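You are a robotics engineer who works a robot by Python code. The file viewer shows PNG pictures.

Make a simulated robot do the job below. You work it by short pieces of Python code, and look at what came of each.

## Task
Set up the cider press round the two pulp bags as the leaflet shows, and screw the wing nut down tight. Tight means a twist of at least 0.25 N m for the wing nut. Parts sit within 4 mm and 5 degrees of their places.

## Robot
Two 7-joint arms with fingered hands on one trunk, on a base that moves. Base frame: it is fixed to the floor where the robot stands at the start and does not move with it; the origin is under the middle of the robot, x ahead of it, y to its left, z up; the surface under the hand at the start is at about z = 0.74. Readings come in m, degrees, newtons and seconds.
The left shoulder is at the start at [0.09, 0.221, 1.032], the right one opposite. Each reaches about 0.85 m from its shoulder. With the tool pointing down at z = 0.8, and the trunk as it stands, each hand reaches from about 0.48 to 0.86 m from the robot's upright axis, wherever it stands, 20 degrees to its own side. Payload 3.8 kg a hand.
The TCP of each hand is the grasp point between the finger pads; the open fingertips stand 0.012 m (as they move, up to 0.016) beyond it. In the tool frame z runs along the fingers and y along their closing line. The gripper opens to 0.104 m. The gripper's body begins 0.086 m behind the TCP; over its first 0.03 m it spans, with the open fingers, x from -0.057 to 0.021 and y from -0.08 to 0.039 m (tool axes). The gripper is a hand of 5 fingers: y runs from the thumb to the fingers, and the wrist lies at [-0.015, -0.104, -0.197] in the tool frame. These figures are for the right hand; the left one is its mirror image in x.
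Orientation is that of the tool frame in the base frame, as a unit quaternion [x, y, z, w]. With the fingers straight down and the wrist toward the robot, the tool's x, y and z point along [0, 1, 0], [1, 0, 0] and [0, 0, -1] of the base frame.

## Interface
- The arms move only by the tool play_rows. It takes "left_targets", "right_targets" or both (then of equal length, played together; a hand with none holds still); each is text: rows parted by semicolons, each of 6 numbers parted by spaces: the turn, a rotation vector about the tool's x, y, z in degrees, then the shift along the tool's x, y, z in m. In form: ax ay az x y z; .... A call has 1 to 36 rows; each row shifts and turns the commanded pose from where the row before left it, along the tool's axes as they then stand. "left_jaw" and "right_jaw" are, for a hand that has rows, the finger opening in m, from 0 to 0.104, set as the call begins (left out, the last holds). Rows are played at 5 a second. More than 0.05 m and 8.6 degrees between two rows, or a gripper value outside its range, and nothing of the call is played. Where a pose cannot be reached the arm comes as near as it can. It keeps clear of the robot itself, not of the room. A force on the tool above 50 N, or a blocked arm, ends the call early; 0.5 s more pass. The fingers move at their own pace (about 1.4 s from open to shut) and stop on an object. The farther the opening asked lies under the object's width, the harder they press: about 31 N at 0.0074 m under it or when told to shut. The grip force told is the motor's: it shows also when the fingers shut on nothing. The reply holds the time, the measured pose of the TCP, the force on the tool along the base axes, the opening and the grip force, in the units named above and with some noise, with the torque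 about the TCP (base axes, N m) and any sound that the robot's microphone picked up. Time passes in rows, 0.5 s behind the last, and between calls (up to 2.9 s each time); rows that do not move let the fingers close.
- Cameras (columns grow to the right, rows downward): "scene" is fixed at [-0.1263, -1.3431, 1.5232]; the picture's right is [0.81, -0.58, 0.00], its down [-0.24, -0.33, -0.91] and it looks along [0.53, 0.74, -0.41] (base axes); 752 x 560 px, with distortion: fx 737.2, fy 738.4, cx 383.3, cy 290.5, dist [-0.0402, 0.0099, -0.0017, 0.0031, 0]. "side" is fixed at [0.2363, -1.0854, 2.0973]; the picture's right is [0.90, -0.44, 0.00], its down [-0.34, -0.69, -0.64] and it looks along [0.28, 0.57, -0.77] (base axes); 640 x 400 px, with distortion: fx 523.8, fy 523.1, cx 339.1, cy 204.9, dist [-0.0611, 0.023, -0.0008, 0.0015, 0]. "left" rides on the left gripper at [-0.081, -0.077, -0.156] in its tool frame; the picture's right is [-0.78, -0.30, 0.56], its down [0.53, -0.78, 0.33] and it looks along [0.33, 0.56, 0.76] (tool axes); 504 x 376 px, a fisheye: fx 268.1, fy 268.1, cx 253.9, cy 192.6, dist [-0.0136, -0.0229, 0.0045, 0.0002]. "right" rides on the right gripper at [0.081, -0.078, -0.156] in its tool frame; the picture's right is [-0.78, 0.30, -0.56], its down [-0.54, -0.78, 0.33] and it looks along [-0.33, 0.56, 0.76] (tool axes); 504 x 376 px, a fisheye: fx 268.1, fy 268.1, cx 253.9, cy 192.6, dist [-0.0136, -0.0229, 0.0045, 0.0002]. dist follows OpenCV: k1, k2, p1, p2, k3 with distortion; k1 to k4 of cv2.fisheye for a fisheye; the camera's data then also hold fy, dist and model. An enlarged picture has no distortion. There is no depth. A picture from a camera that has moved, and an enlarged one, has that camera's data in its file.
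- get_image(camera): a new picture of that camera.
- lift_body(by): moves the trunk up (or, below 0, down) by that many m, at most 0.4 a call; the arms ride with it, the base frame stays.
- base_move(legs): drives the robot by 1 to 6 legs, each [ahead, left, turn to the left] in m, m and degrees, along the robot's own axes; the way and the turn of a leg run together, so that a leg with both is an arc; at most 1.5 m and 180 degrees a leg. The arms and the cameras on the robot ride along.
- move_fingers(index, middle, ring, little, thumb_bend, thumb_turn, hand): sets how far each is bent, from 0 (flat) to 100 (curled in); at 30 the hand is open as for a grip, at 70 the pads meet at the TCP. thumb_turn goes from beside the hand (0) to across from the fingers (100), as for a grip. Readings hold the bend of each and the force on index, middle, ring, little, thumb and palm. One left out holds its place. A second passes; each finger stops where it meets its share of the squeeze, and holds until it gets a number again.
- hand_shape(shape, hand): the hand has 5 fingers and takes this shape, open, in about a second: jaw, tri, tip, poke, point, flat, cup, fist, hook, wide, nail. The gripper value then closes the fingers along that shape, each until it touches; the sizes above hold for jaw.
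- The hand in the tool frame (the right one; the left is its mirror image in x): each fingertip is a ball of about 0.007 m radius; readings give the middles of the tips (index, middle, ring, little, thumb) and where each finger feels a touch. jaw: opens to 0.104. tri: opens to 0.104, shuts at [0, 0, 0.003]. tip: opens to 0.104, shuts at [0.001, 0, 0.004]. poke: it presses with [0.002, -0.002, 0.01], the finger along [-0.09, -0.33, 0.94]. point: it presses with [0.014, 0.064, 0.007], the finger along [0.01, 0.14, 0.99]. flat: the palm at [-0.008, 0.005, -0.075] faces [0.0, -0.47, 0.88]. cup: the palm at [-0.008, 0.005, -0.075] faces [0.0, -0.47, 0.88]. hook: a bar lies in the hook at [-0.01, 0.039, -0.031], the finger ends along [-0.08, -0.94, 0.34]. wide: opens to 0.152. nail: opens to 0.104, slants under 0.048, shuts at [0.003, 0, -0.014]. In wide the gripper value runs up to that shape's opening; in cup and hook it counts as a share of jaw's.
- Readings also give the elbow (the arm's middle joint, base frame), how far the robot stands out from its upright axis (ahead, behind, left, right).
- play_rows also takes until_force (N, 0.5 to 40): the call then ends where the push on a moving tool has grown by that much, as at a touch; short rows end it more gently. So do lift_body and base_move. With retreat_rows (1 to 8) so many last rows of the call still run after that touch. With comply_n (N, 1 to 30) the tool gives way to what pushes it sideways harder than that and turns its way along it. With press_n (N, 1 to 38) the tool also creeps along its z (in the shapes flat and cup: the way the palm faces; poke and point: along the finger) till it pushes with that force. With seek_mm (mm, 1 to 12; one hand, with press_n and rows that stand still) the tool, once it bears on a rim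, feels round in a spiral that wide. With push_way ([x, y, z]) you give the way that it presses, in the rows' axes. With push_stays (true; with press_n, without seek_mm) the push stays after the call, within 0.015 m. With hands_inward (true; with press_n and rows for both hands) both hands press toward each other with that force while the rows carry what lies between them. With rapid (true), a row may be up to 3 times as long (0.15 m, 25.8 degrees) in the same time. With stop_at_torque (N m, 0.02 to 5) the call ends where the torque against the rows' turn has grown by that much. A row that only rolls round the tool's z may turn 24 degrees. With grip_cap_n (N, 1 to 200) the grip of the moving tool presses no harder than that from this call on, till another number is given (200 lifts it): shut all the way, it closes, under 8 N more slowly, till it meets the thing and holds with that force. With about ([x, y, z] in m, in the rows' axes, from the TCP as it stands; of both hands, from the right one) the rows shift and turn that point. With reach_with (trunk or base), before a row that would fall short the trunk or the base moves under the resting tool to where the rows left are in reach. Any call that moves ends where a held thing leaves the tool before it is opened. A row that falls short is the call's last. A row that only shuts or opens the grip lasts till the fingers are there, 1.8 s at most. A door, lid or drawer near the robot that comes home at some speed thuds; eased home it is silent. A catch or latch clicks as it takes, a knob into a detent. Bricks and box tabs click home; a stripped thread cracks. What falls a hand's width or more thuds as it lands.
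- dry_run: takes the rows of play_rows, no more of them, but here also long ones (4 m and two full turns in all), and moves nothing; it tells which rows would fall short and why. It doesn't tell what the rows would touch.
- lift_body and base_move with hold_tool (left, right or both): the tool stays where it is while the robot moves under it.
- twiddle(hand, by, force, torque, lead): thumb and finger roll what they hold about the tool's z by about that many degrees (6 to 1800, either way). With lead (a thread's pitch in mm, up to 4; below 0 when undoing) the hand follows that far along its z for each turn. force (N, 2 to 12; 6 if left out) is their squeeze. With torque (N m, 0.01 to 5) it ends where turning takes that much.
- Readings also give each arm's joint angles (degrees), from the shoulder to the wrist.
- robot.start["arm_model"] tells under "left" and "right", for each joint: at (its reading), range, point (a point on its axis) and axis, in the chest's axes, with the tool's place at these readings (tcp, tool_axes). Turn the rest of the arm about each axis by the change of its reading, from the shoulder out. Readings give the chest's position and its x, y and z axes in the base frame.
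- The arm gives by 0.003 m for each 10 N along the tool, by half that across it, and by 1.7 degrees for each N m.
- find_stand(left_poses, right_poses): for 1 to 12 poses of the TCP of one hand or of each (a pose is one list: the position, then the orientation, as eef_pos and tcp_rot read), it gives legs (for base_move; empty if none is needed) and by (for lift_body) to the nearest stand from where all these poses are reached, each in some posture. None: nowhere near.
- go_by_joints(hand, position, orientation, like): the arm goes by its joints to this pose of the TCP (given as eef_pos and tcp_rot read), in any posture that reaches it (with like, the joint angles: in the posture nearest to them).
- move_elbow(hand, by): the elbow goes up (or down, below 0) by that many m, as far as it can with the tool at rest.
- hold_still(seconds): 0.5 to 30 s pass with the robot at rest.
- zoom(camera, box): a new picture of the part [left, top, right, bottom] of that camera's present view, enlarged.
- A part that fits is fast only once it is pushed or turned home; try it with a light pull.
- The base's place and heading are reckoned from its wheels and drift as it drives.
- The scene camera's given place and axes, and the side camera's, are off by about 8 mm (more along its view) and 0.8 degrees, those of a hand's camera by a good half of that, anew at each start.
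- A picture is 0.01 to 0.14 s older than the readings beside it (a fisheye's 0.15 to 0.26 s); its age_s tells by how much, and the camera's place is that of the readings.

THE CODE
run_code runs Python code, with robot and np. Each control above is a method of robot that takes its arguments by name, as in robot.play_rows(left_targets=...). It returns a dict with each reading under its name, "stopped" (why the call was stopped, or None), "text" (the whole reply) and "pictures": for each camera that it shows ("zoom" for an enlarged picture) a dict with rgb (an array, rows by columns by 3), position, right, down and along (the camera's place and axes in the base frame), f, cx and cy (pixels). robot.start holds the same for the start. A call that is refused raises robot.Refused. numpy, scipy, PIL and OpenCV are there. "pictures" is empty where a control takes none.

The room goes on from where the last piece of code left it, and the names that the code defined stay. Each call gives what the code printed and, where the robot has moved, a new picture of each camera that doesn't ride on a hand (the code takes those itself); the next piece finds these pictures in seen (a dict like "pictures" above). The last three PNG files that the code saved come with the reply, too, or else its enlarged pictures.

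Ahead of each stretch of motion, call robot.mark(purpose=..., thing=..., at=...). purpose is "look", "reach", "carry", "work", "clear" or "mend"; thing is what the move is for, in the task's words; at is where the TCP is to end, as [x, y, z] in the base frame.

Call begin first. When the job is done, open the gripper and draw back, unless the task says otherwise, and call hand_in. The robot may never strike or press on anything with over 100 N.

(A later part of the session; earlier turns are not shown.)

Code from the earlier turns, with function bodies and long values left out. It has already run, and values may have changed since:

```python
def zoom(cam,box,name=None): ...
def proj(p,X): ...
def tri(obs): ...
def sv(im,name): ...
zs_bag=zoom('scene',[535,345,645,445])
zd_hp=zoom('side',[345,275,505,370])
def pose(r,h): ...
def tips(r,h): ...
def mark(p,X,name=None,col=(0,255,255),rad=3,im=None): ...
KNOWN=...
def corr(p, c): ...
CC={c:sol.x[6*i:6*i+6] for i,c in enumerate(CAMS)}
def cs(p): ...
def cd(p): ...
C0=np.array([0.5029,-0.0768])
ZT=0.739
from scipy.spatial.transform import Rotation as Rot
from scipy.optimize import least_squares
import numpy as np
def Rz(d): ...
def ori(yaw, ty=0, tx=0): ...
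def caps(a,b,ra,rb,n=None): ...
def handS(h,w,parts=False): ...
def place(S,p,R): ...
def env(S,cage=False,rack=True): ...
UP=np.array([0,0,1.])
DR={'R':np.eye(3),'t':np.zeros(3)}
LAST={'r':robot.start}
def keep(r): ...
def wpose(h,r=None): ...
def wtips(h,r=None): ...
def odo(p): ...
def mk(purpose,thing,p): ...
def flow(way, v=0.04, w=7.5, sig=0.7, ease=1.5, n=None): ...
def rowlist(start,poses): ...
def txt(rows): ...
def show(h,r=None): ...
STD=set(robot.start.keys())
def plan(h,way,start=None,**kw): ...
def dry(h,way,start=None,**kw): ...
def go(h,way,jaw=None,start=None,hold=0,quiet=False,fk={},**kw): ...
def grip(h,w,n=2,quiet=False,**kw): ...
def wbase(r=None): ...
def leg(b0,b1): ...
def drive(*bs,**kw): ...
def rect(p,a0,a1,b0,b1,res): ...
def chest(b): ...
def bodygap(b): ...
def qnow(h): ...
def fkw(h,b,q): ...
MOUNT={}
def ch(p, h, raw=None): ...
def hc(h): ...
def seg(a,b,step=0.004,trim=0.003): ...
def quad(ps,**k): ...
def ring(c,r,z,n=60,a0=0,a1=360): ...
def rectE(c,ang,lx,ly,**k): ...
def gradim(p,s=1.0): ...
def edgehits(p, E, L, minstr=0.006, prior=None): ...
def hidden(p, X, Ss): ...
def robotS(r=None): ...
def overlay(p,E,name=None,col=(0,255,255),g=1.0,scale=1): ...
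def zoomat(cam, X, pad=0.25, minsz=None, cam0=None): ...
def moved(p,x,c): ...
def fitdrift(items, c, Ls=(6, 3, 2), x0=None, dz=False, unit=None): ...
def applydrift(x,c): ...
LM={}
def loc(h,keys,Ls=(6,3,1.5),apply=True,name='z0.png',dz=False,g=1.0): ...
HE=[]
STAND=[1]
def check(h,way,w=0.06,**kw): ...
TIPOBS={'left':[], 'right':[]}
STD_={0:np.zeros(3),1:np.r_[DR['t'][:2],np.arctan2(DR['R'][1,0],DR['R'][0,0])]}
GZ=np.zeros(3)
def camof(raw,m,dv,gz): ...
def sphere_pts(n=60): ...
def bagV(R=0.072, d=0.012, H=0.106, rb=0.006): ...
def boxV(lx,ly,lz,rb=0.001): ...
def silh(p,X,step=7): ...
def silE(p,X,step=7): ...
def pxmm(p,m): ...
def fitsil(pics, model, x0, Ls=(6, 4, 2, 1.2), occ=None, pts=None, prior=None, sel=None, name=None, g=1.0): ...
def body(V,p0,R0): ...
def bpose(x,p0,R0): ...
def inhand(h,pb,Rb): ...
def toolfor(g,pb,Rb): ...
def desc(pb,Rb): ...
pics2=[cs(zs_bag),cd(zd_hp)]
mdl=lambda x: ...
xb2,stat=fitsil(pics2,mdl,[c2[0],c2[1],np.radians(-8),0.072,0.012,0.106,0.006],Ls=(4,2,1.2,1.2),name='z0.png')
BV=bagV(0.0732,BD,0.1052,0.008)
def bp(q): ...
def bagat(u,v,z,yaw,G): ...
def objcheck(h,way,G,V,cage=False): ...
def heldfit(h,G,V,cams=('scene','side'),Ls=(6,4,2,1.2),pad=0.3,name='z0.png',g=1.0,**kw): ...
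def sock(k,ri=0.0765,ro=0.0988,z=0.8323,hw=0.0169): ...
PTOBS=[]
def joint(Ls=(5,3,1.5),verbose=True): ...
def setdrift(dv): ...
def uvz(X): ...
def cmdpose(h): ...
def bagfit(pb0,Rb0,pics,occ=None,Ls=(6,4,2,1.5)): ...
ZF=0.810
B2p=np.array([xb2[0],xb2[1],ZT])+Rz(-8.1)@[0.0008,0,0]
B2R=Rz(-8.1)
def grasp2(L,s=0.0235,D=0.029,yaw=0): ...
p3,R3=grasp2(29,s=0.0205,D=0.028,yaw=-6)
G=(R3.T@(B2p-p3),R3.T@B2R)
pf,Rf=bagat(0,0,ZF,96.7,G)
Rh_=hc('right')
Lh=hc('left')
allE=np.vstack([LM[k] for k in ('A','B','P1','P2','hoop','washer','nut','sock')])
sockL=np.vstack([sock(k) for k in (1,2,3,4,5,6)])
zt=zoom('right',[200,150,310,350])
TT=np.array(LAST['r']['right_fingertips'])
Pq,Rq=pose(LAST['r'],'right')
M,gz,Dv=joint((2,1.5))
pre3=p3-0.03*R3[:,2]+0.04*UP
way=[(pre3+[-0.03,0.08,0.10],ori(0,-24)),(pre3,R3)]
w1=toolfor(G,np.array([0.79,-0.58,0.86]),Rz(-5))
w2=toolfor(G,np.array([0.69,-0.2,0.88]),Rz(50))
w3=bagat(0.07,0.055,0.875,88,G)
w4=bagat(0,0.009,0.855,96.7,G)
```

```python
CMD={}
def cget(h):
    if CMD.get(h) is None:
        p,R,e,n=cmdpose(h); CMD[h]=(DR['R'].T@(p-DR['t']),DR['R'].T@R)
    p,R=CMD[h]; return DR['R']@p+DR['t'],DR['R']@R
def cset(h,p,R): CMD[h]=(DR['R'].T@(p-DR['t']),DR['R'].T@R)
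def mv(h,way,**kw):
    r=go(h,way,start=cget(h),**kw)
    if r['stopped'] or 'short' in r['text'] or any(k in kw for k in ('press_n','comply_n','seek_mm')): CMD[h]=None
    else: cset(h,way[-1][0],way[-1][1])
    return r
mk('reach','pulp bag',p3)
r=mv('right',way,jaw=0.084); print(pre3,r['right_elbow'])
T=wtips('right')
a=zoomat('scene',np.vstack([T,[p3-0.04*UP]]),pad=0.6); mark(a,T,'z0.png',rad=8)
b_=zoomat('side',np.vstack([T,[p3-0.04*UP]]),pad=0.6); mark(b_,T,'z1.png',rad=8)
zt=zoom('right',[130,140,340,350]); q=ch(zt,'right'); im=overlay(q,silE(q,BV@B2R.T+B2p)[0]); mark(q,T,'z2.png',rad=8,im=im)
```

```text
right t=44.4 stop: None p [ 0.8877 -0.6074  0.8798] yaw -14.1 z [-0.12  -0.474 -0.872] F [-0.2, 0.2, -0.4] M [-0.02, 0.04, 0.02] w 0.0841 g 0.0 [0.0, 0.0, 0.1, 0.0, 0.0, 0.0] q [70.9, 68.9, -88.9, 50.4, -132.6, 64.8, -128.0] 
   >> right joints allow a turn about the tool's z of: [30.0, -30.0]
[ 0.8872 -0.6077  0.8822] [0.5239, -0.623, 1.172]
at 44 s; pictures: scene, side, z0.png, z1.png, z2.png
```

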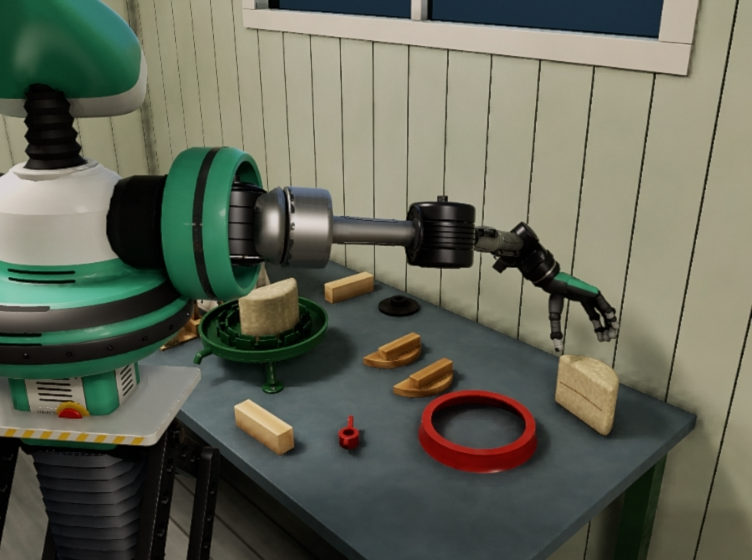

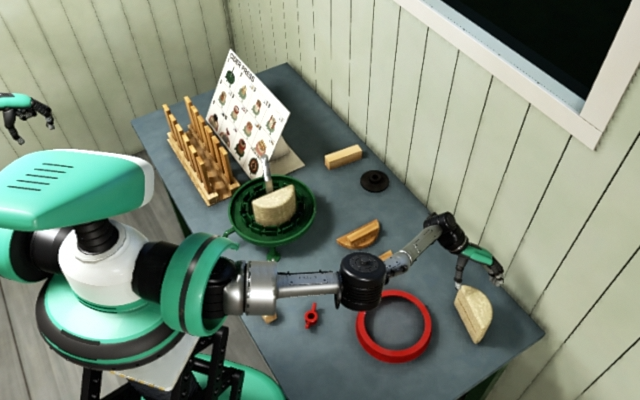

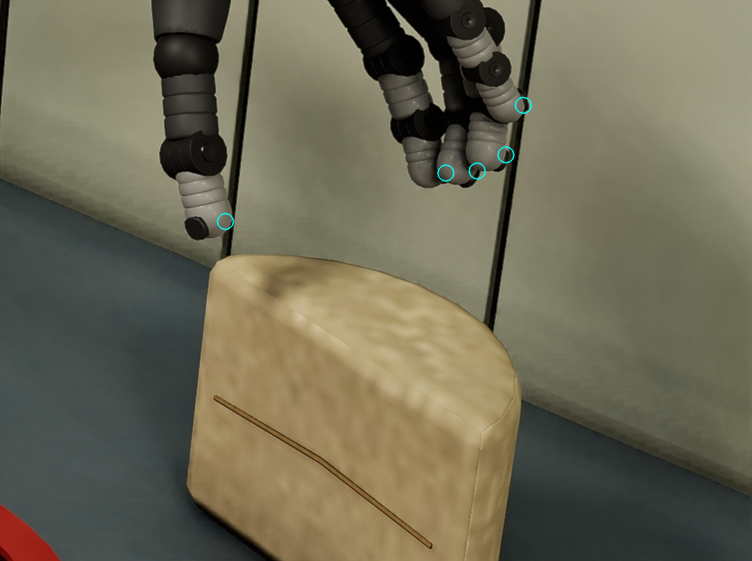

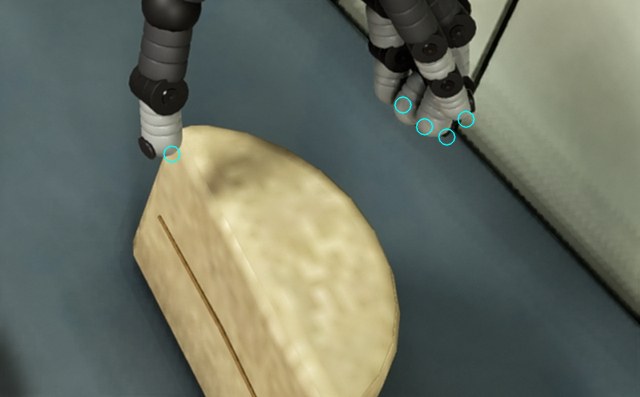

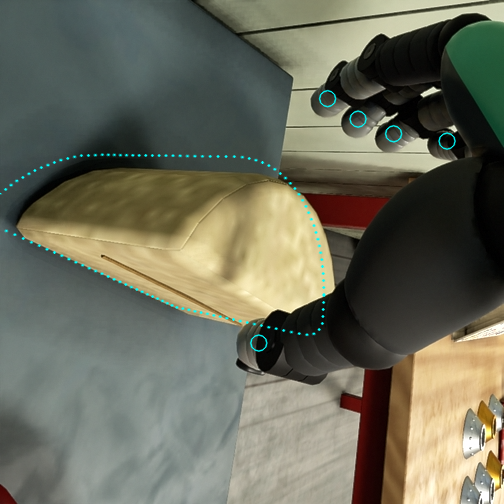

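```python
FIXOBS=[]
To=tips(LAST['r'],'right')
for p,j,uv in [(a,4,(208,219)),(a,0,(426,170)),(a,2,(484,152)),(a,3,(506,104)),(b_,4,(162,140)),(b_,2,(434,120)),(b_,3,(455,104))]: FIXOBS.append((2,p,uv,To[j]))
for c_,p,uv,P in KNOWN: FIXOBS.append((0,corr(p,CC[c_]),uv,P))
def towld(X,dv,gz):
    c=np.array([0.5,-0.1,0.9]); return c+Rot.from_rotvec([gz[1],gz[2],0]).apply(Rot.from_rotvec([0,0,dv[2]]).apply(X)+np.array([dv[0],dv[1],0])-c)+np.array([0,0,gz[0]])
def joint(Ls=(3,2,1.5,1.2),free=None,verbose=True):
    ks=sorted(STD_); v=np.r_[MOUNT['left'],MOUNT['right'],GZ,np.concatenate([STD_[k] for k in ks]),np.zeros(3*len(HE))]; nk=15+3*len(ks)
    def un(v): return {'left':v[:6],'right':v[6:12]},v[12:15],{k:v[15+3*i:18+3*i] for i,k in enumerate(ks)},v[nk:].reshape(-1,3)
    for Lmm in Ls:
        M,gz,Dv,N=un(v); data=[]
        for j,(h,k,items,rr) in enumerate(HE):
            for raw,E in items:
                gradim(raw); q=camof(raw,M[h]+np.r_[N[j],0,0,0],Dv[k],gz); kk=pxmm(q,E[:,:3].mean(0)); dist=np.linalg.norm(E[:,:3].mean(0)-q['position'])
                i,hit,n=edgehits(q,E,max(2,Lmm*kk),prior=2*max(2,Lmm*kk))
                if len(i): data.append((h,k,raw,E[i,:3],hit,n,kk,j,min(1,4/np.sqrt(len(i)))/(0.4+dist)))
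        def f(v):
            M,gz,Dv,N=un(v); o=[((proj(camof(raw,M[h]+np.r_[N[j],0,0,0],Dv[k],gz),X)-hit)*n).sum(1)/kk for h,k,raw,X,hit,n,kk,j,w in data]; o2=[]
            for h,k,raw,uv,X,sg in PTOBS:
                q=camof(raw,M[h],Dv[k],gz); o2.append((proj(q,X)[0]-uv)/pxmm(q,X)/sg)
            for k,p,uv,X in FIXOBS:
                Xw=towld(X,Dv[k],gz); o2.append((proj(p,Xw)[0]-uv)/pxmm(p,Xw)/0.9)
            for h in TIPOBS:
                for raw,uv,X in TIPOBS[h]: o2.append((proj(camof(raw,M[h],np.zeros(3),np.zeros(3)),X)[0]-uv)/pxmm(raw,X)/0.9)
            for h in TIPOBS: o2.append(M[h][:3]/0.007); o2.append(M[h][3:]/0.004)
            o2.append(gz/[0.002,0.002,0.002]); o2.append(Dv[0]/[0.002,0.002,0.002]); o2.append(N.ravel()/0.001)
            return np.concatenate(o),np.concatenate(o2),o
        W0=np.concatenate([np.full(len(d_[3]),d_[8]) for d_ in data])
        e,e2,_=f(v); J=[];J2=[]
        for i in range(len(v)):
            dv=v.copy(); dv[i]+=1e-5; a_,b2,_=f(dv); J.append((a_-e)/1e-5); J2.append((b2-e2)/1e-5)
        J=np.array(J).T; J2=np.array(J2).T; dx=np.zeros(len(v))
        for it in range(40):
            w=W0/np.sqrt(1+((e+J@dx)/(0.4*Lmm))**2)
            dx=np.linalg.lstsq(np.vstack([J*w[:,None],J2,np.eye(len(v))/0.05]),-np.r_[e*w,e2,np.zeros(len(v))],rcond=None)[0]
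        v=v+dx
    M,gz,Dv,N=un(v); e,e2,o=f(v)
    MOUNT.update(M); STD_.update(Dv); GZ[:]=gz; setdrift(Dv[STAND[0]])
    for h in M: print(h,np.degrees(M[h][:3]),M[h][3:]*1e3)
    print('gz',round(gz[0]*1e3,2),np.degrees(gz[1:]),{k:(np.round(d_[:2]*1e3,1).tolist(),round(float(np.degrees(d_[2])),3)) for k,d_ in Dv.items()})
    if verbose:
        print([(d_[0][0],d_[1],round(float(np.median(np.abs(e_))),2)) for d_,e_ in zip(data,o)]); n2=2*(len(PTOBS)+len(FIXOBS)+sum(map(len,TIPOBS.values()))); print(np.round(e2[:n2],1).tolist())
def tipdrift(k):
    f=lambda dv: np.r_[np.concatenate([(proj(p,towld(X,dv,GZ))[0]-uv)/pxmm(p,X) for kk,p,uv,X in FIXOBS if kk==k]),(dv[2]-np.radians(0.3))*1e4]
    return least_squares(f,STD_[k],x_scale=0.001).x
STD_[2]=tipdrift(2); print(STD_[2])
joint((5,3,2,1.5,1.2))
T=wtips('right'); q=ch(zt,'right'); im=overlay(q,silE(q,BV@B2R.T+B2p)[0]); mark(q,T,'z2.png',rad=8,im=im); print(wpose('right')[0])
```

```text
[-0.0055  0.0072  0.0052]
left [ 0.3953  0.3939 -0.0926] [ 1.4969  0.4026 -6.6333]
right [-0.1799 -0.3708  0.0678] [-1.0967  0.5834 -1.082 ]
gz -1.3 [ 0.0832 -0.063 ] {0: ([1.0, 1.7], 0.093), 1: ([3.2, 7.5], -0.527), 2: ([-5.4, 5.8], 0.456)}
[('r', 0, 1.32), ('r', 0, 0.44), ('r', 0, 0.19), ('l', 0, 0.35), ('l', 0, 0.37), ('l', 0, 0.37), ('l', 1, 0.09), ('l', 1, 0.58), ('l', 1, 0.4), ('l', 1, 0.74), ('l', 1, 0.26), ('l', 1, 0.49), ('l', 1, 0.03), ('l', 1, 0.25), ('l', 1, 0.48), ('l', 1, 0.2), ('l', 1, 0.33), ('r', 2, 0.68), ('r', 2, 0.08), ('r', 2, 0.22), ('r', 2, 0.39), ('r', 2, 0.73), ('r', 2, 0.39), ('l', 2, 0.1), ('l', 2, 0.28), ('l', 2, 0.49), ('l', 2, 1.85)]
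[1.0, -0.1, 0.5, -0.5, 0.4, -0.5, 1.2, -0.5, -0.5, -1.0, -0.5, 0.5, 0.0, 0.8, -0.7, 0.1, -0.6, -0.9, -0.3, -0.4, -1.0, 0.6, 2.2, 0.6, -0.1, 1.7, -1.1, 0.1, -0.2, -0.0, -0.6, 0.4, -2.9, -0.7, 0.4, 0.4, -0.0, 0.4, -0.1, 1.6, -0.3, -1.7]
[ 0.8882 -0.5998  0.8778]
at 44 s; pictures: z2.png
```

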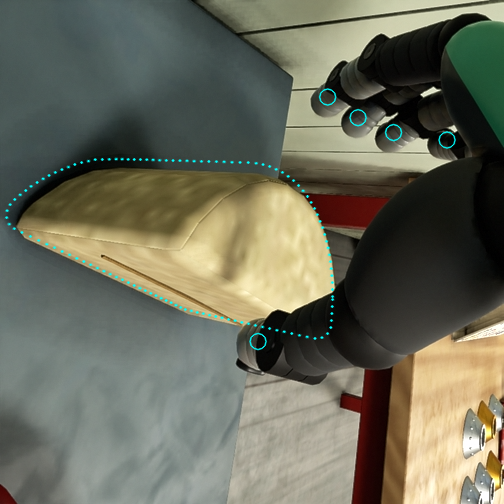

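```python
q=ch(zt,'right'); q['wt']=0.7
xb2,stat=fitsil(pics2+[q],mdl,xb2,Ls=(5,3,2,1.2),name='z0.png',occ=robotS(),pts=[(cs(zs_bag),(209,207),lambda x: Rz(np.degrees(x[2]))@[x[4]-0.0005,0.055,0.0524]+[x[0],x[1],ZT]),(cs(zs_bag),(440,366),lambda x: Rz(np.degrees(x[2]))@[x[4]-0.0005,-0.055,0.0524]+[x[0],x[1],ZT])]); print(xb2,np.degrees(xb2[2]),stat)
print(tri([(cs(zs_bag),(209,207)),(cd(zd_hp),(449,101))]),tri([(cs(zs_bag),(209,207)),(q,(103,257))]))
```

```text
[ 0.8371 -0.6365 -0.1391  0.0739  0.0157  0.105   0.0082] -7.972535326254905 [(187, 0.13), (80, 0.13), (69, 0.59)]
(array([ 0.8599, -0.5846,  0.7913]), [0.0002, 0.0002]) (array([ 0.8563, -0.5875,  0.7941]), [0.0002, 0.0002])
at 44 s; pictures: z0.png
```

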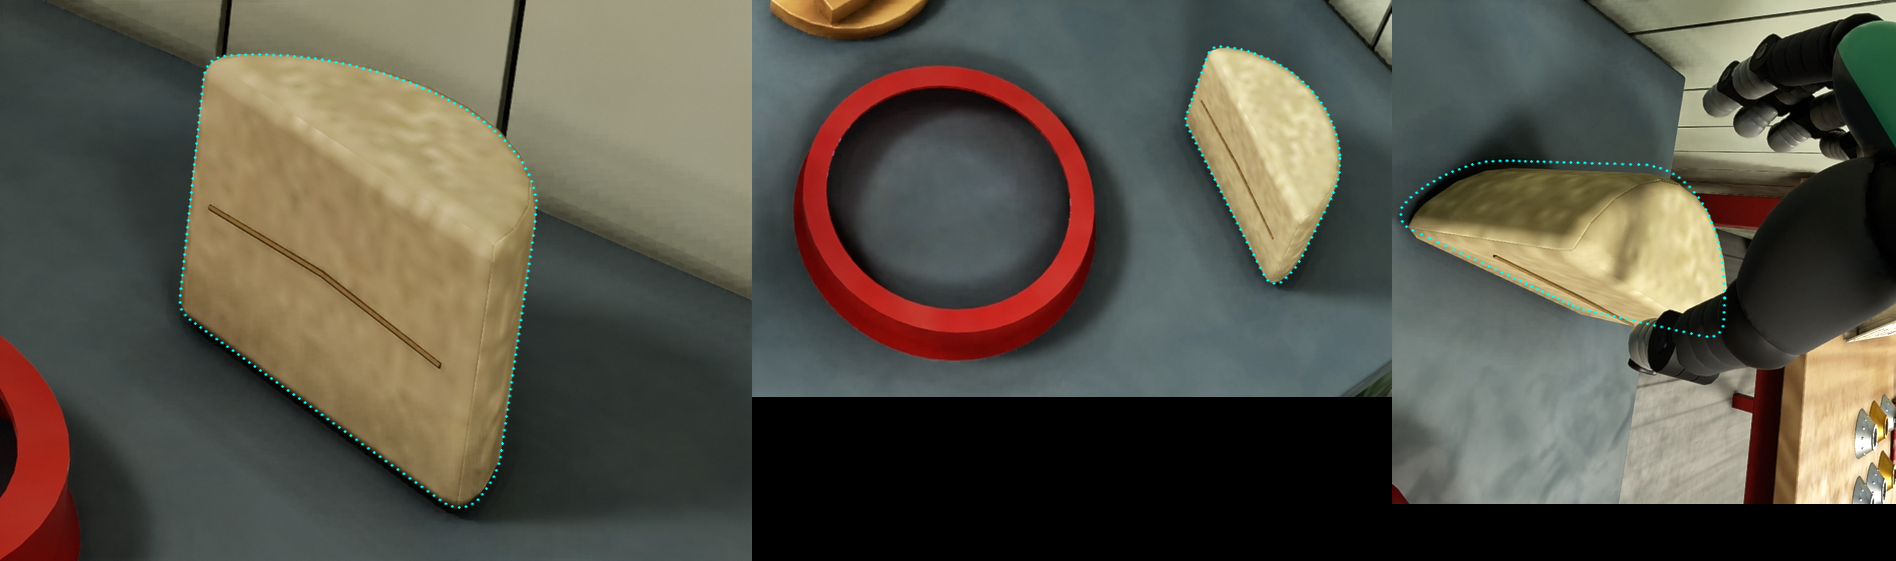

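```python
B2p=B2p+np.array([-0.002,-0.002,0.0015])
p3,R3=grasp2(29,s=0.021,D=0.028,yaw=-6)
mk('reach','pulp bag',p3)
r=mv('right',[(p3-0.028*R3[:,2]+0.002*UP,R3,0.025),(p3+0.0015*UP,R3,0.018)])
T=wtips('right'); print((T-B2p)@B2R)
a=zoomat('scene',np.vstack([T,[p3-0.06*UP+[0,-0.08,0]]]),pad=0.4); mark(a,T,'z0.png',rad=8)
b_=zoomat('side',np.vstack([T,[p3-0.06*UP+[0,-0.08,0]]]),pad=0.4); mark(b_,T,'z1.png',rad=8)
zt=zoom('right',[130,140,340,350]); q=ch(zt,'right'); im=overlay(q,silE(q,BV@B2R.T+B2p)[0]); mark(q,T,'z2.png',rad=8,im=im)
```

```text
right t=45.7 stop: None p [ 0.8812 -0.6234  0.8193] yaw -14.0 z [-0.121 -0.472 -0.873] F [-0.9, 0.7, -0.3] M [-0.04, -0.04, 0.01] w 0.0841 g 0.1 [0.0, 0.0, 0.1, 0.0, 0.0, 0.0] q [63.6, 63.7, -91.7, 40.6, -129.4, 55.6, -125.1] 
   >> right joints allow a turn about the tool's z of: [20.0, -30.0]
[[ 0.0907  0.0191  0.0717]
 [ 0.0898  0.004   0.0798]
 [ 0.0896 -0.0082  0.0919]
 [ 0.089  -0.0134  0.114 ]
 [-0.0074  0.0248  0.0757]]
at 46 s; pictures: scene, side, z0.png, z1.png, z2.png
```

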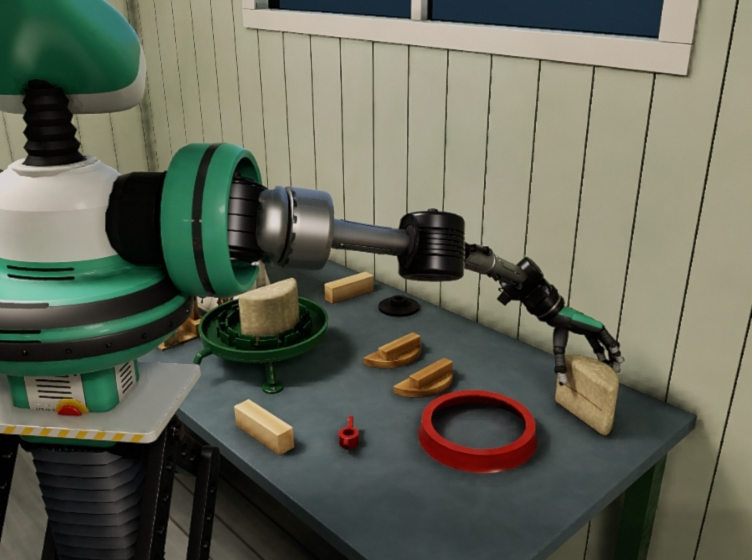

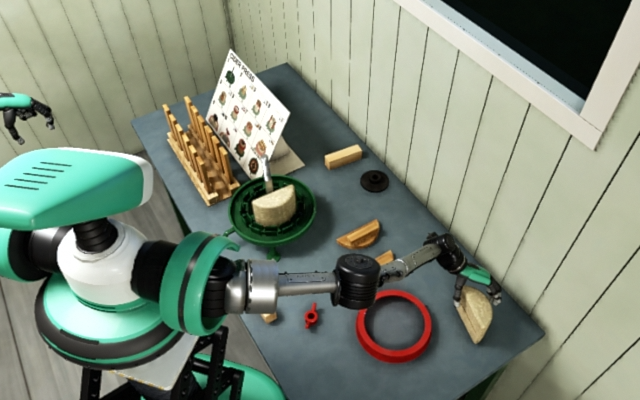

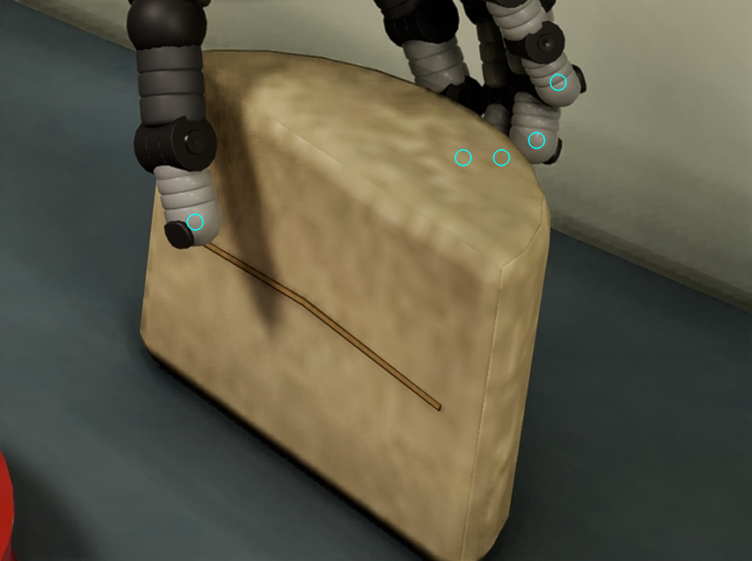

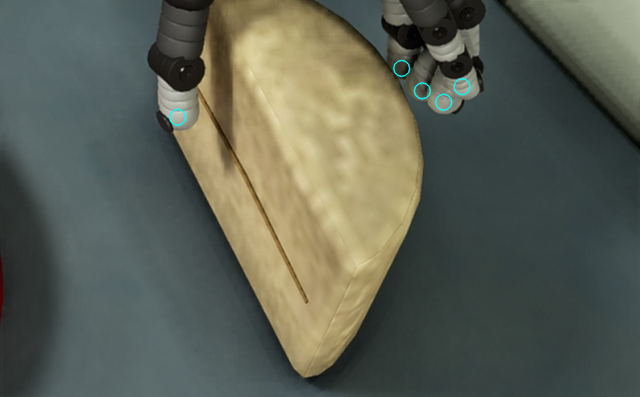

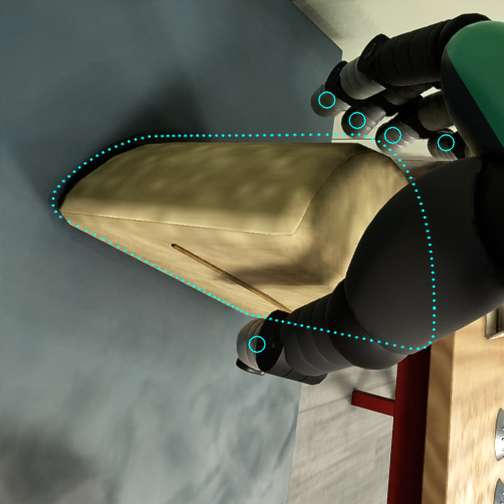

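```python
r=keep(robot.move_fingers(index=70,middle=70,ring=70,thumb_bend=70,hand='right')); show('right'); print(r['right_bend'],r['right_fingertips']); print((wtips('right')-B2p)@B2R)
a=zoomat('scene',np.vstack([T,[p3-0.06*UP+[0,-0.08,0]]]),pad=0.4); sv(a,'z0.png')
zt=zoom('right',[130,140,340,350]); q=ch(zt,'right'); im=overlay(q,silE(q,BV@B2R.T+B2p)[0]); mark(q,wtips('right'),'z2.png',rad=8,im=im)
```

```text
right t=46.8 stop: None p [ 0.882  -0.6207  0.8191] yaw -13.7 z [-0.119 -0.47  -0.875] F [-0.6, 3.3, 3.8] M [-0.03, 0.03, 0.19] w 0.0474 g 22.1 [5.8, 6.4, 7.9, 0.0, 22.5, 0.0] q [63.8, 63.9, -91.7, 41.0, -129.5, 55.5, -125.3] 
   >> left_mean force: [-0.01, 0.15, -0.24]
   >> right_mean force: [-0.38, 1.23, 2.48]
   >> right_touch: [[0.0084, 0.0294, 0.0078], [-0.0145, 0.0353, 0.0108], [-0.0358, 0.0348, 0.0042], -, [0.0009, -0.0237, 0.0062]]
[46.0, 42.0, 44.0, 38.0, 35.0, 100.0] [[0.0091, 0.033, 0.0083], [-0.0155, 0.0393, 0.0101], [-0.035, 0.0388, 0.0043], [-0.0459, 0.0487, -0.0153], [0.0013, -0.0283, 0.0061]]
[[ 0.0756  0.0243  0.0667]
 [ 0.0798  0.0014  0.077 ]
 [ 0.078  -0.0128  0.0915]
 [ 0.0879 -0.0138  0.1139]
 [ 0.0141  0.0245  0.0728]]
at 47 s; pictures: scene, side, z0.png, z2.png
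```

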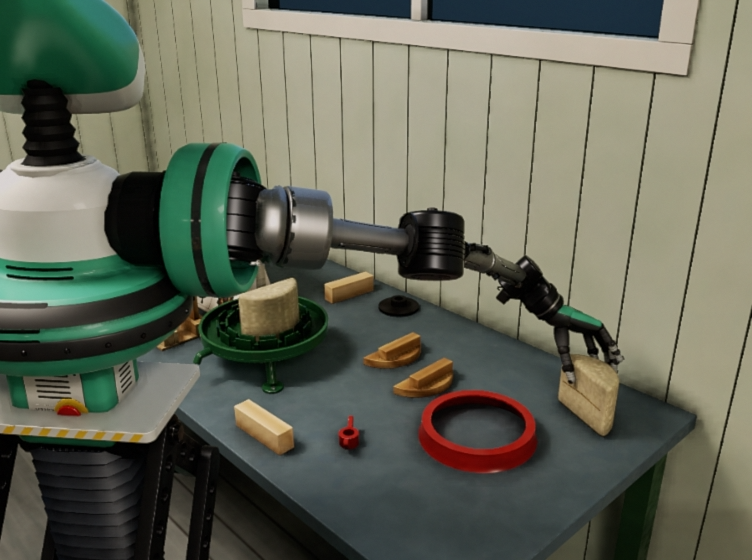

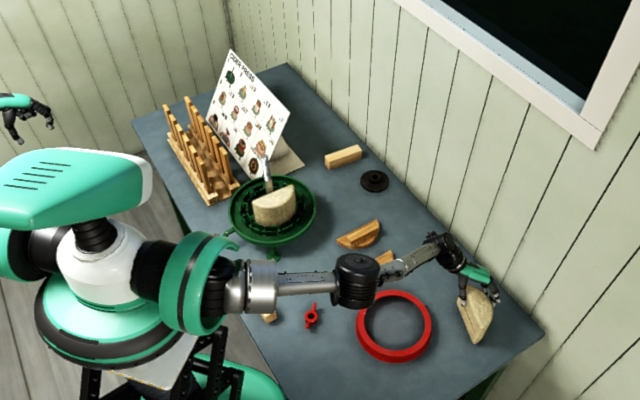

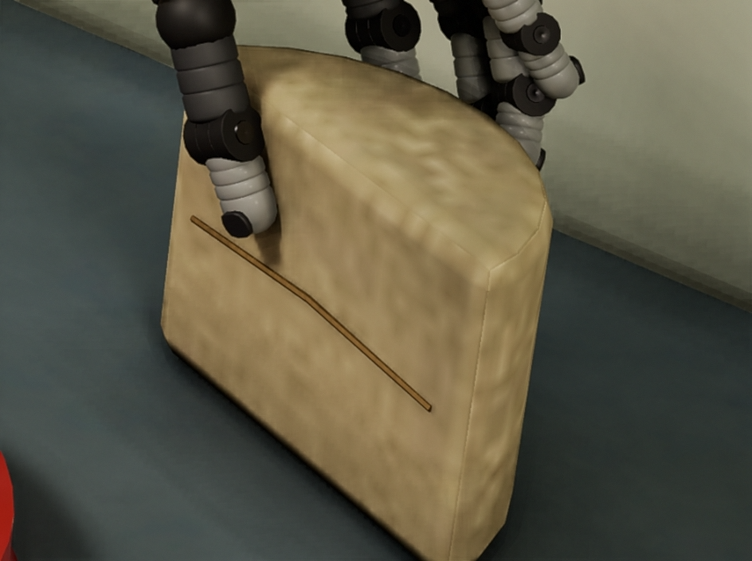

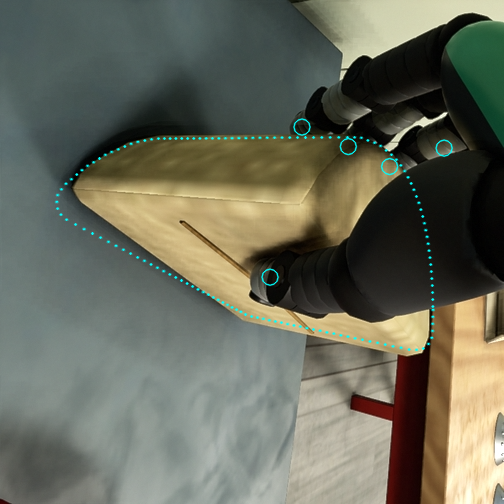

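```python
mk('carry','pulp bag',pf)
pa,Ra=cget('right')
r=mv('right',[(pa+[-0.002,0,0.03],Ra,0.015),(pa+[-0.025,0.02,0.085],Ra,0.025)],hold=2); print(r['right_fingertips'])
pc,Rc_=wpose('right'); X=BV@B2R.T+B2p+(pc-p3)
a=zoomat('scene',X[::11],pad=0.4); sv(a,'z0.png'); b_=zoomat('side',X[::11],pad=0.4); sv(b_,'z1.png')
ztraw=zoom('right',[130,140,340,350]); zt=ch(ztraw,'right'); sv(zt,'z2.png')
```

```text
right t=49.3 stop: None p [ 0.8563 -0.6051  0.9029] yaw -14.1 z [-0.121 -0.467 -0.876] F [-0.2, -0.6, -6.2] M [0.16, -0.07, 0.0] w 0.0473 g 20.3 [7.8, 6.0, 6.3, 0.0, 20.8, 0.0] q [72.1, 78.1, -88.9, 66.8, -134.5, 71.0, -122.9] 
   >> left_mean force: [-0.02, 0.33, 0.27]
   >> right_mean force: [-0.29, 0.13, -6.21]
   >> right_touch: [[0.0084, 0.0302, 0.0087], [-0.0148, 0.0334, 0.0104], [-0.034, 0.0327, 0.0043], -, [0.0038, -0.0232, 0.0061]]
   >> right joints allow a turn about the tool's z of: [50.0, -30.0]
[[0.0093, 0.034, 0.0085], [-0.0147, 0.0392, 0.0107], [-0.0358, 0.0381, 0.005], [-0.0475, 0.0491, -0.0149], [0.0034, -0.0293, 0.0056]]
at 49 s; pictures: scene, side, z0.png, z1.png, z2.png
```

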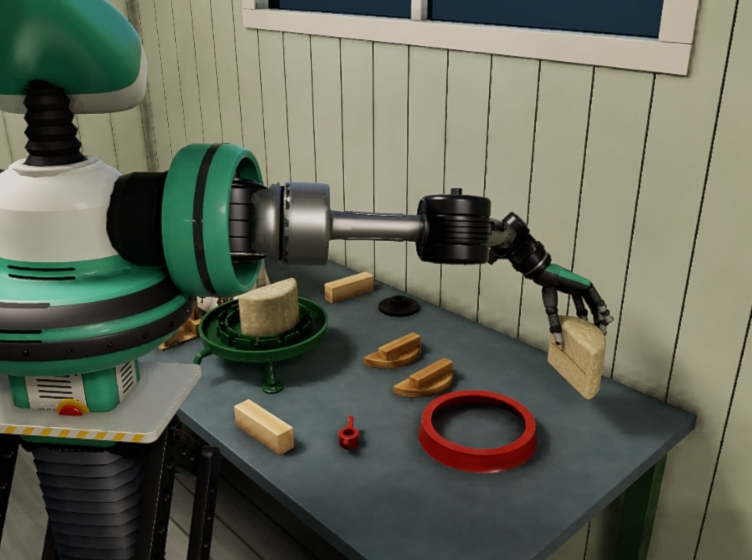

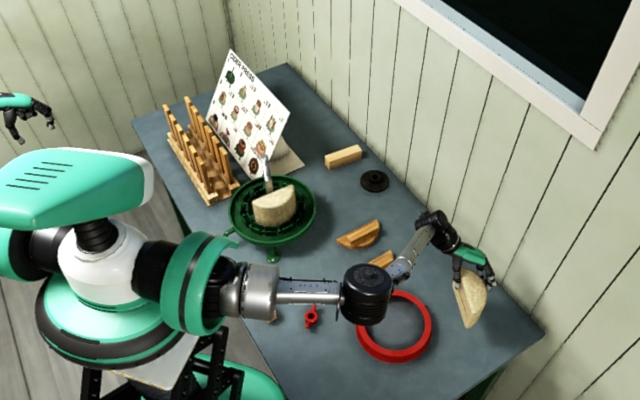

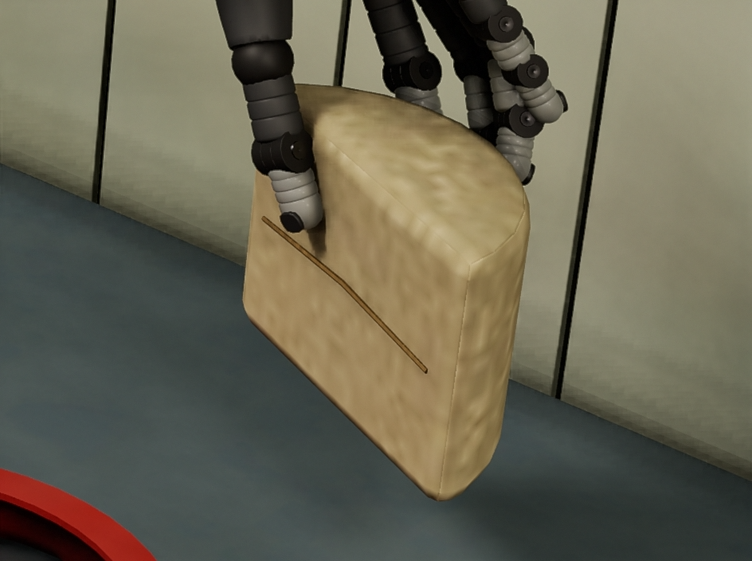

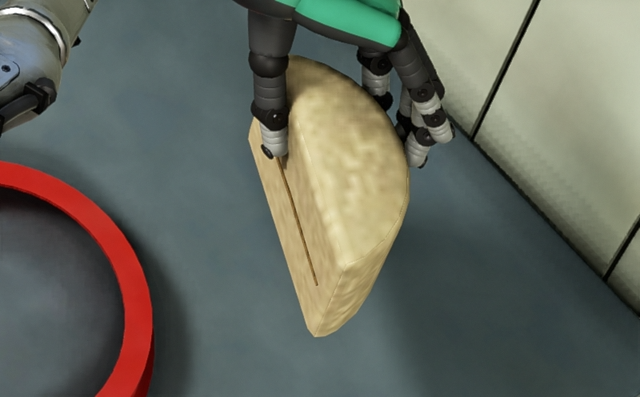

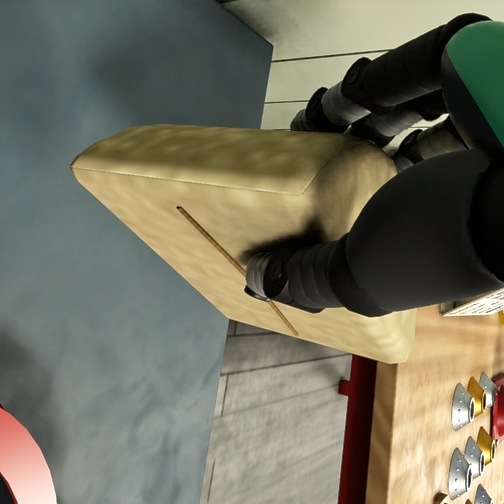

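```python
BD=0.015; BV=bagV(0.0732,BD,0.1052,0.007)
Rb0=Rz(-17); pb0=B2p+(pc-p3)
sn,sf=(BD-0.0005,0.055,0.0524),(BD-0.0005,-0.055,0.0524)
pts=[(a,(263,218),bp(sn)),(a,(426,371),bp(sf)),(b_,(317,285),bp(sf)),(zt,(179,207),bp(sn)),(zt,(297,335),bp(sf))]
x0=least_squares(lambda x: np.r_[np.concatenate([(proj(p,fn(x))[0]-uv)/pxmm(p,fn(x)) for p,uv,fn in pts]),x[3:]*10],np.zeros(6)).x
zt['wt']=1.0
x,stat=fitsil([a,b_,zt],body(BV,pb0,Rb0),x0,occ=robotS(),pts=pts,name='z0.png'); pb,Rb=bpose(x,pb0,Rb0); print(stat,desc(pb,Rb),[np.round((proj(p,fn(x))[0]-uv)/pxmm(p,fn(x)),1) for p,uv,fn in pts])
G2=inhand('right',pb,Rb); print((wtips('right')-pb)@Rb)
print(Rb.T@(tri([(a,(469,266)),(b_,(342,273))])[0]-pb))
pf,Rf=bagat(0,0,ZF,96.7,G2); S=handS('right',0.056,True); print({k:round(env(place(v,pf,Rf))['spindle'],4) for k,v in S.items()}, Rf[:,1],Rf[:,2])
```

```text
[(136, 0.22), (73, 0.37), (95, 0.31)] p [ 0.8177 -0.6127  0.8188] yaw -17.11 tilt [-3.11 -2.23] [array([-0.1, -0.5]), array([ 0.4, -0.1]), array([-0.3,  1.1]), array([-0.4, -0.5]), array([ 0.5, -0.2])]
[[ 0.0712  0.0281  0.0678]
 [ 0.078   0.0069  0.0783]
 [ 0.0784 -0.008   0.0943]
 [ 0.0905 -0.0069  0.1168]
 [ 0.0085  0.0215  0.0763]]
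[ 0.0148 -0.0703  0.1055]
{'index': np.float64(0.0601), 'middle': np.float64(0.0574), 'ring': np.float64(0.0559), 'little': np.float64(0.0481), 'thumb': np.float64(0.0019), 'palm': np.float64(0.0188), 'flange': np.float64(0.0368), 'cam': np.float64(0.1509)} [-0.1669  0.9848 -0.0474] [ 0.5258  0.0483 -0.8492]
at 49 s; pictures: z0.png
```

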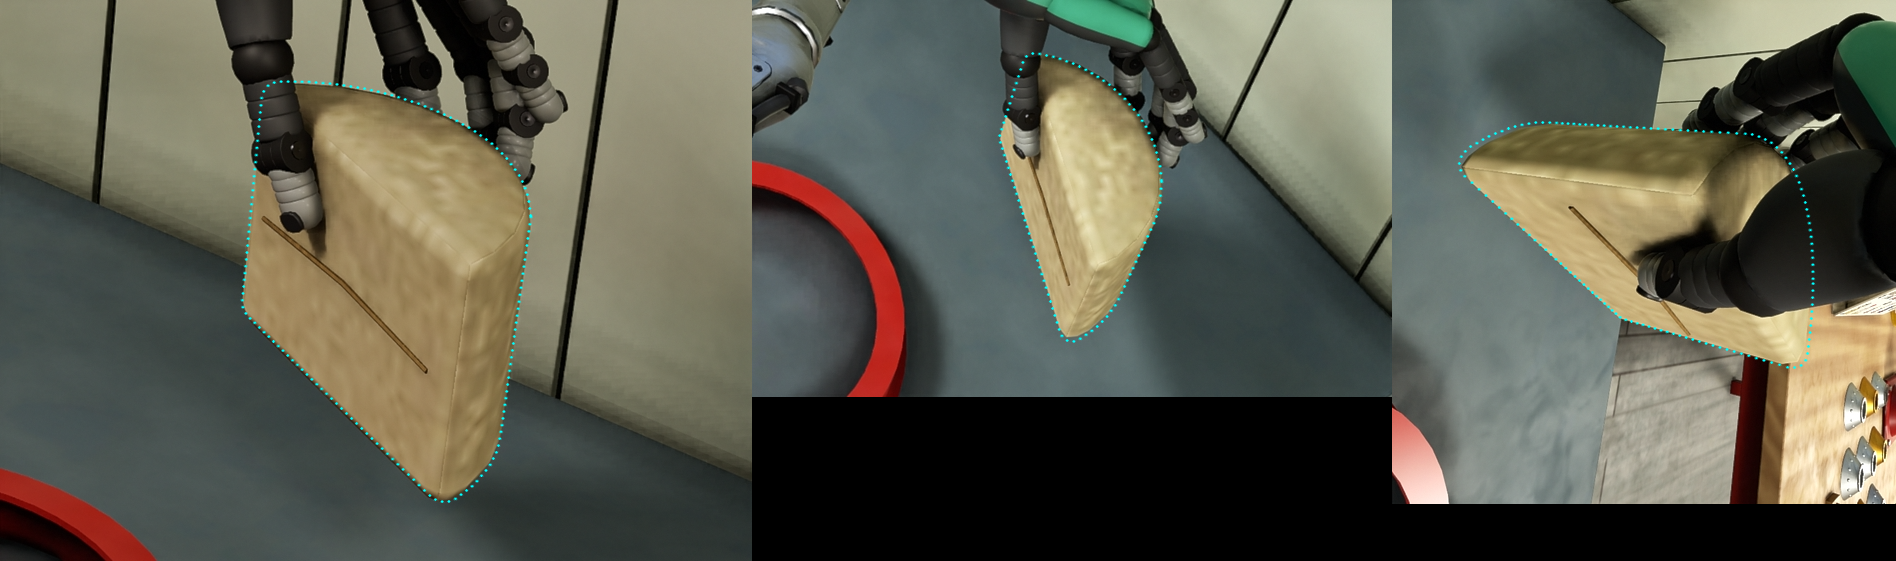

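```python
def objcheck(h,way,G,V,cage=False):
    ps=plan(h,way)[1]; from scipy.spatial import ConvexHull
    Hq=ConvexHull(V).equations; sp=caps(np.r_[C0,0.82],np.r_[C0,1.045],0.01,0.01); S=np.c_[V[::7],np.zeros(len(V[::7]))]; D=[];ds=[]
    for p,R in ps:
        pb_,Rb_=p+R@G[0],R@G[1]; D.append(env(place(S,pb_,Rb_),cage=cage)); ds.append((((sp[:,:3]-pb_)@Rb_@Hq[:,:3].T+Hq[:,3]).max(1)-0.01).min())
    print('obj',{k:round(float(min(d_[k] for d_ in D)),3) for k in D[0]},'spindle face %.3f'%min(ds))
w1=toolfor(G2,np.array([0.73,-0.42,0.98]),Rz(20)); w2=bagat(0.04,-0.06,1.085,80,G2); w3=bagat(-0.008,0.03,1.075,96.7,G2); w3b=bagat(-0.008,0.022,0.98,96.7,G2); w4=bagat(-0.003,0.008,0.858,96.7,G2)
way=[w1,w2,w3,w3b,w4]
check('right',way,0.06); objcheck('right',way,G2,BV); dry('right',way+[(pf,Rf)])
```

```text
arm err 0.000 marg 3 clear spindle 0.091 @26/27 end [  91.   34. -105.  104. -142.   55. -152.] [ 0.52 -0.43  1.21]
hand {'spindle': 0.006, 'base': 0.092, 'leaflet': 0.144, 'rack': 0.11, 'wall': 0.116, 'table': 0.157} 27 rows
obj {'spindle': 0.029, 'base': 0.026, 'leaflet': 0.109, 'rack': 0.116, 'wall': 0.136, 'table': 0.085} spindle face 0.013
16 every row is in reach
right fingertips at the last pose, as now bent (base frame): [[0.473, -0.017, 0.877], [0.493, -0.008, 0.887], [0.508, -0.006, 0.903], [0.505, 0.006, 0.926], [0.486, -0.077, 0.885]]
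at 49 s; pictures: scene, side
```

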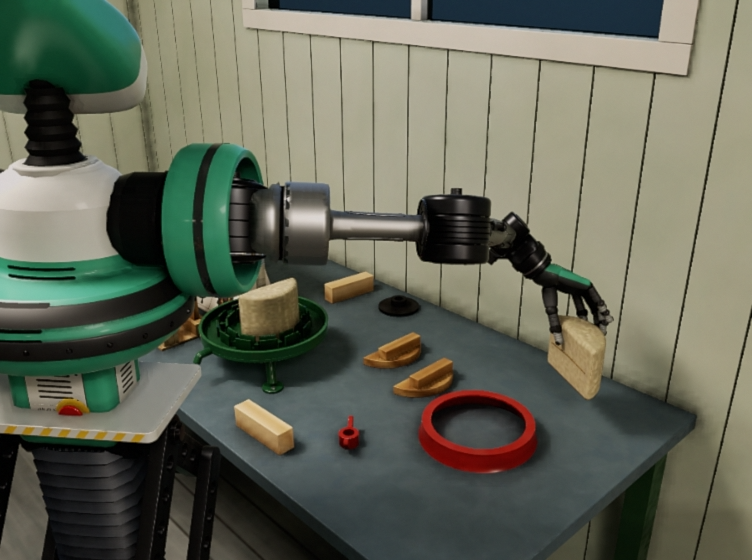

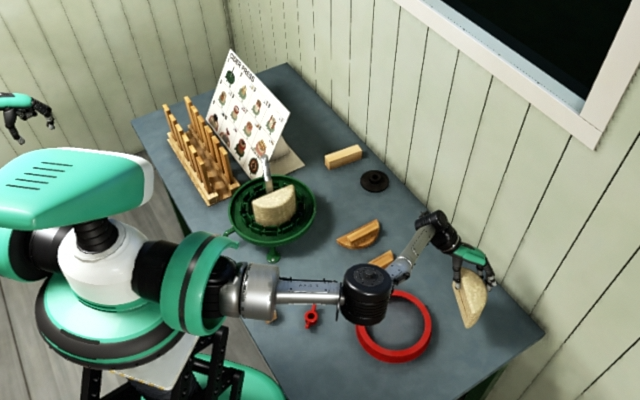

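```python
w2=bagat(0.04,-0.06,1.095,80,G2); w3=bagat(-0.008,0.032,1.088,96.7,G2); w4=bagat(-0.005,0.011,0.855,96.7,G2)
r=mv('right',[w1,w2,w3,w3b,w4],fk=dict(v=0.033,w=7,ease=2.5)); print(r['right_fingertips'])
p,R=wpose('right'); pb0,Rb0=p+R@G2[0],R@G2[1]; X=BV@Rb0.T+pb0
a=zoomat('scene',X[::11],pad=0.5); b_=zoomat('side',X[::11],pad=0.5); ztraw=zoom('right',[130,140,340,350]); zt=ch(ztraw,'right')
for nm,p_ in (('z0.png',a),('z1.png',b_)): overlay(p_,silE(p_,X)[0],nm,g=0.8)
overlay(zt,np.vstack([silE(zt,X)[0],LM['sock'],LM['rib'],seg(np.r_[C0,0.82],np.r_[C0,1.05])]),'z2.png',g=0.7,scale=2)
```

```text
right t=56.6 stop: None p [ 0.4688 -0.0302  0.9348] yaw 99.8 z [ 0.52   0.04  -0.854] F [0.4, 0.1, -5.3] M [-0.03, 0.15, 0.0] w 0.0469 g 20.6 [8.5, 5.9, 5.9, 0.0, 20.2, 0.1] q [84.6, 34.9, -97.8, 103.1, -142.6, 57.5, -157.2] 
   >> right_touch: [[0.0095, 0.0307, 0.0087], [-0.0149, 0.0346, 0.0113], [-0.0353, 0.0332, 0.0034], -, [0.0038, -0.0228, 0.0062]]
   >> right joints allow a turn about the tool's z of: [360.0, -10.0]
[[0.0099, 0.0348, 0.0073], [-0.0139, 0.0388, 0.0107], [-0.0361, 0.0367, 0.0048], [-0.0475, 0.0491, -0.0149], [0.0039, -0.0269, 0.0061]]
at 57 s; pictures: scene, side, z0.png, z1.png, z2.png
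```

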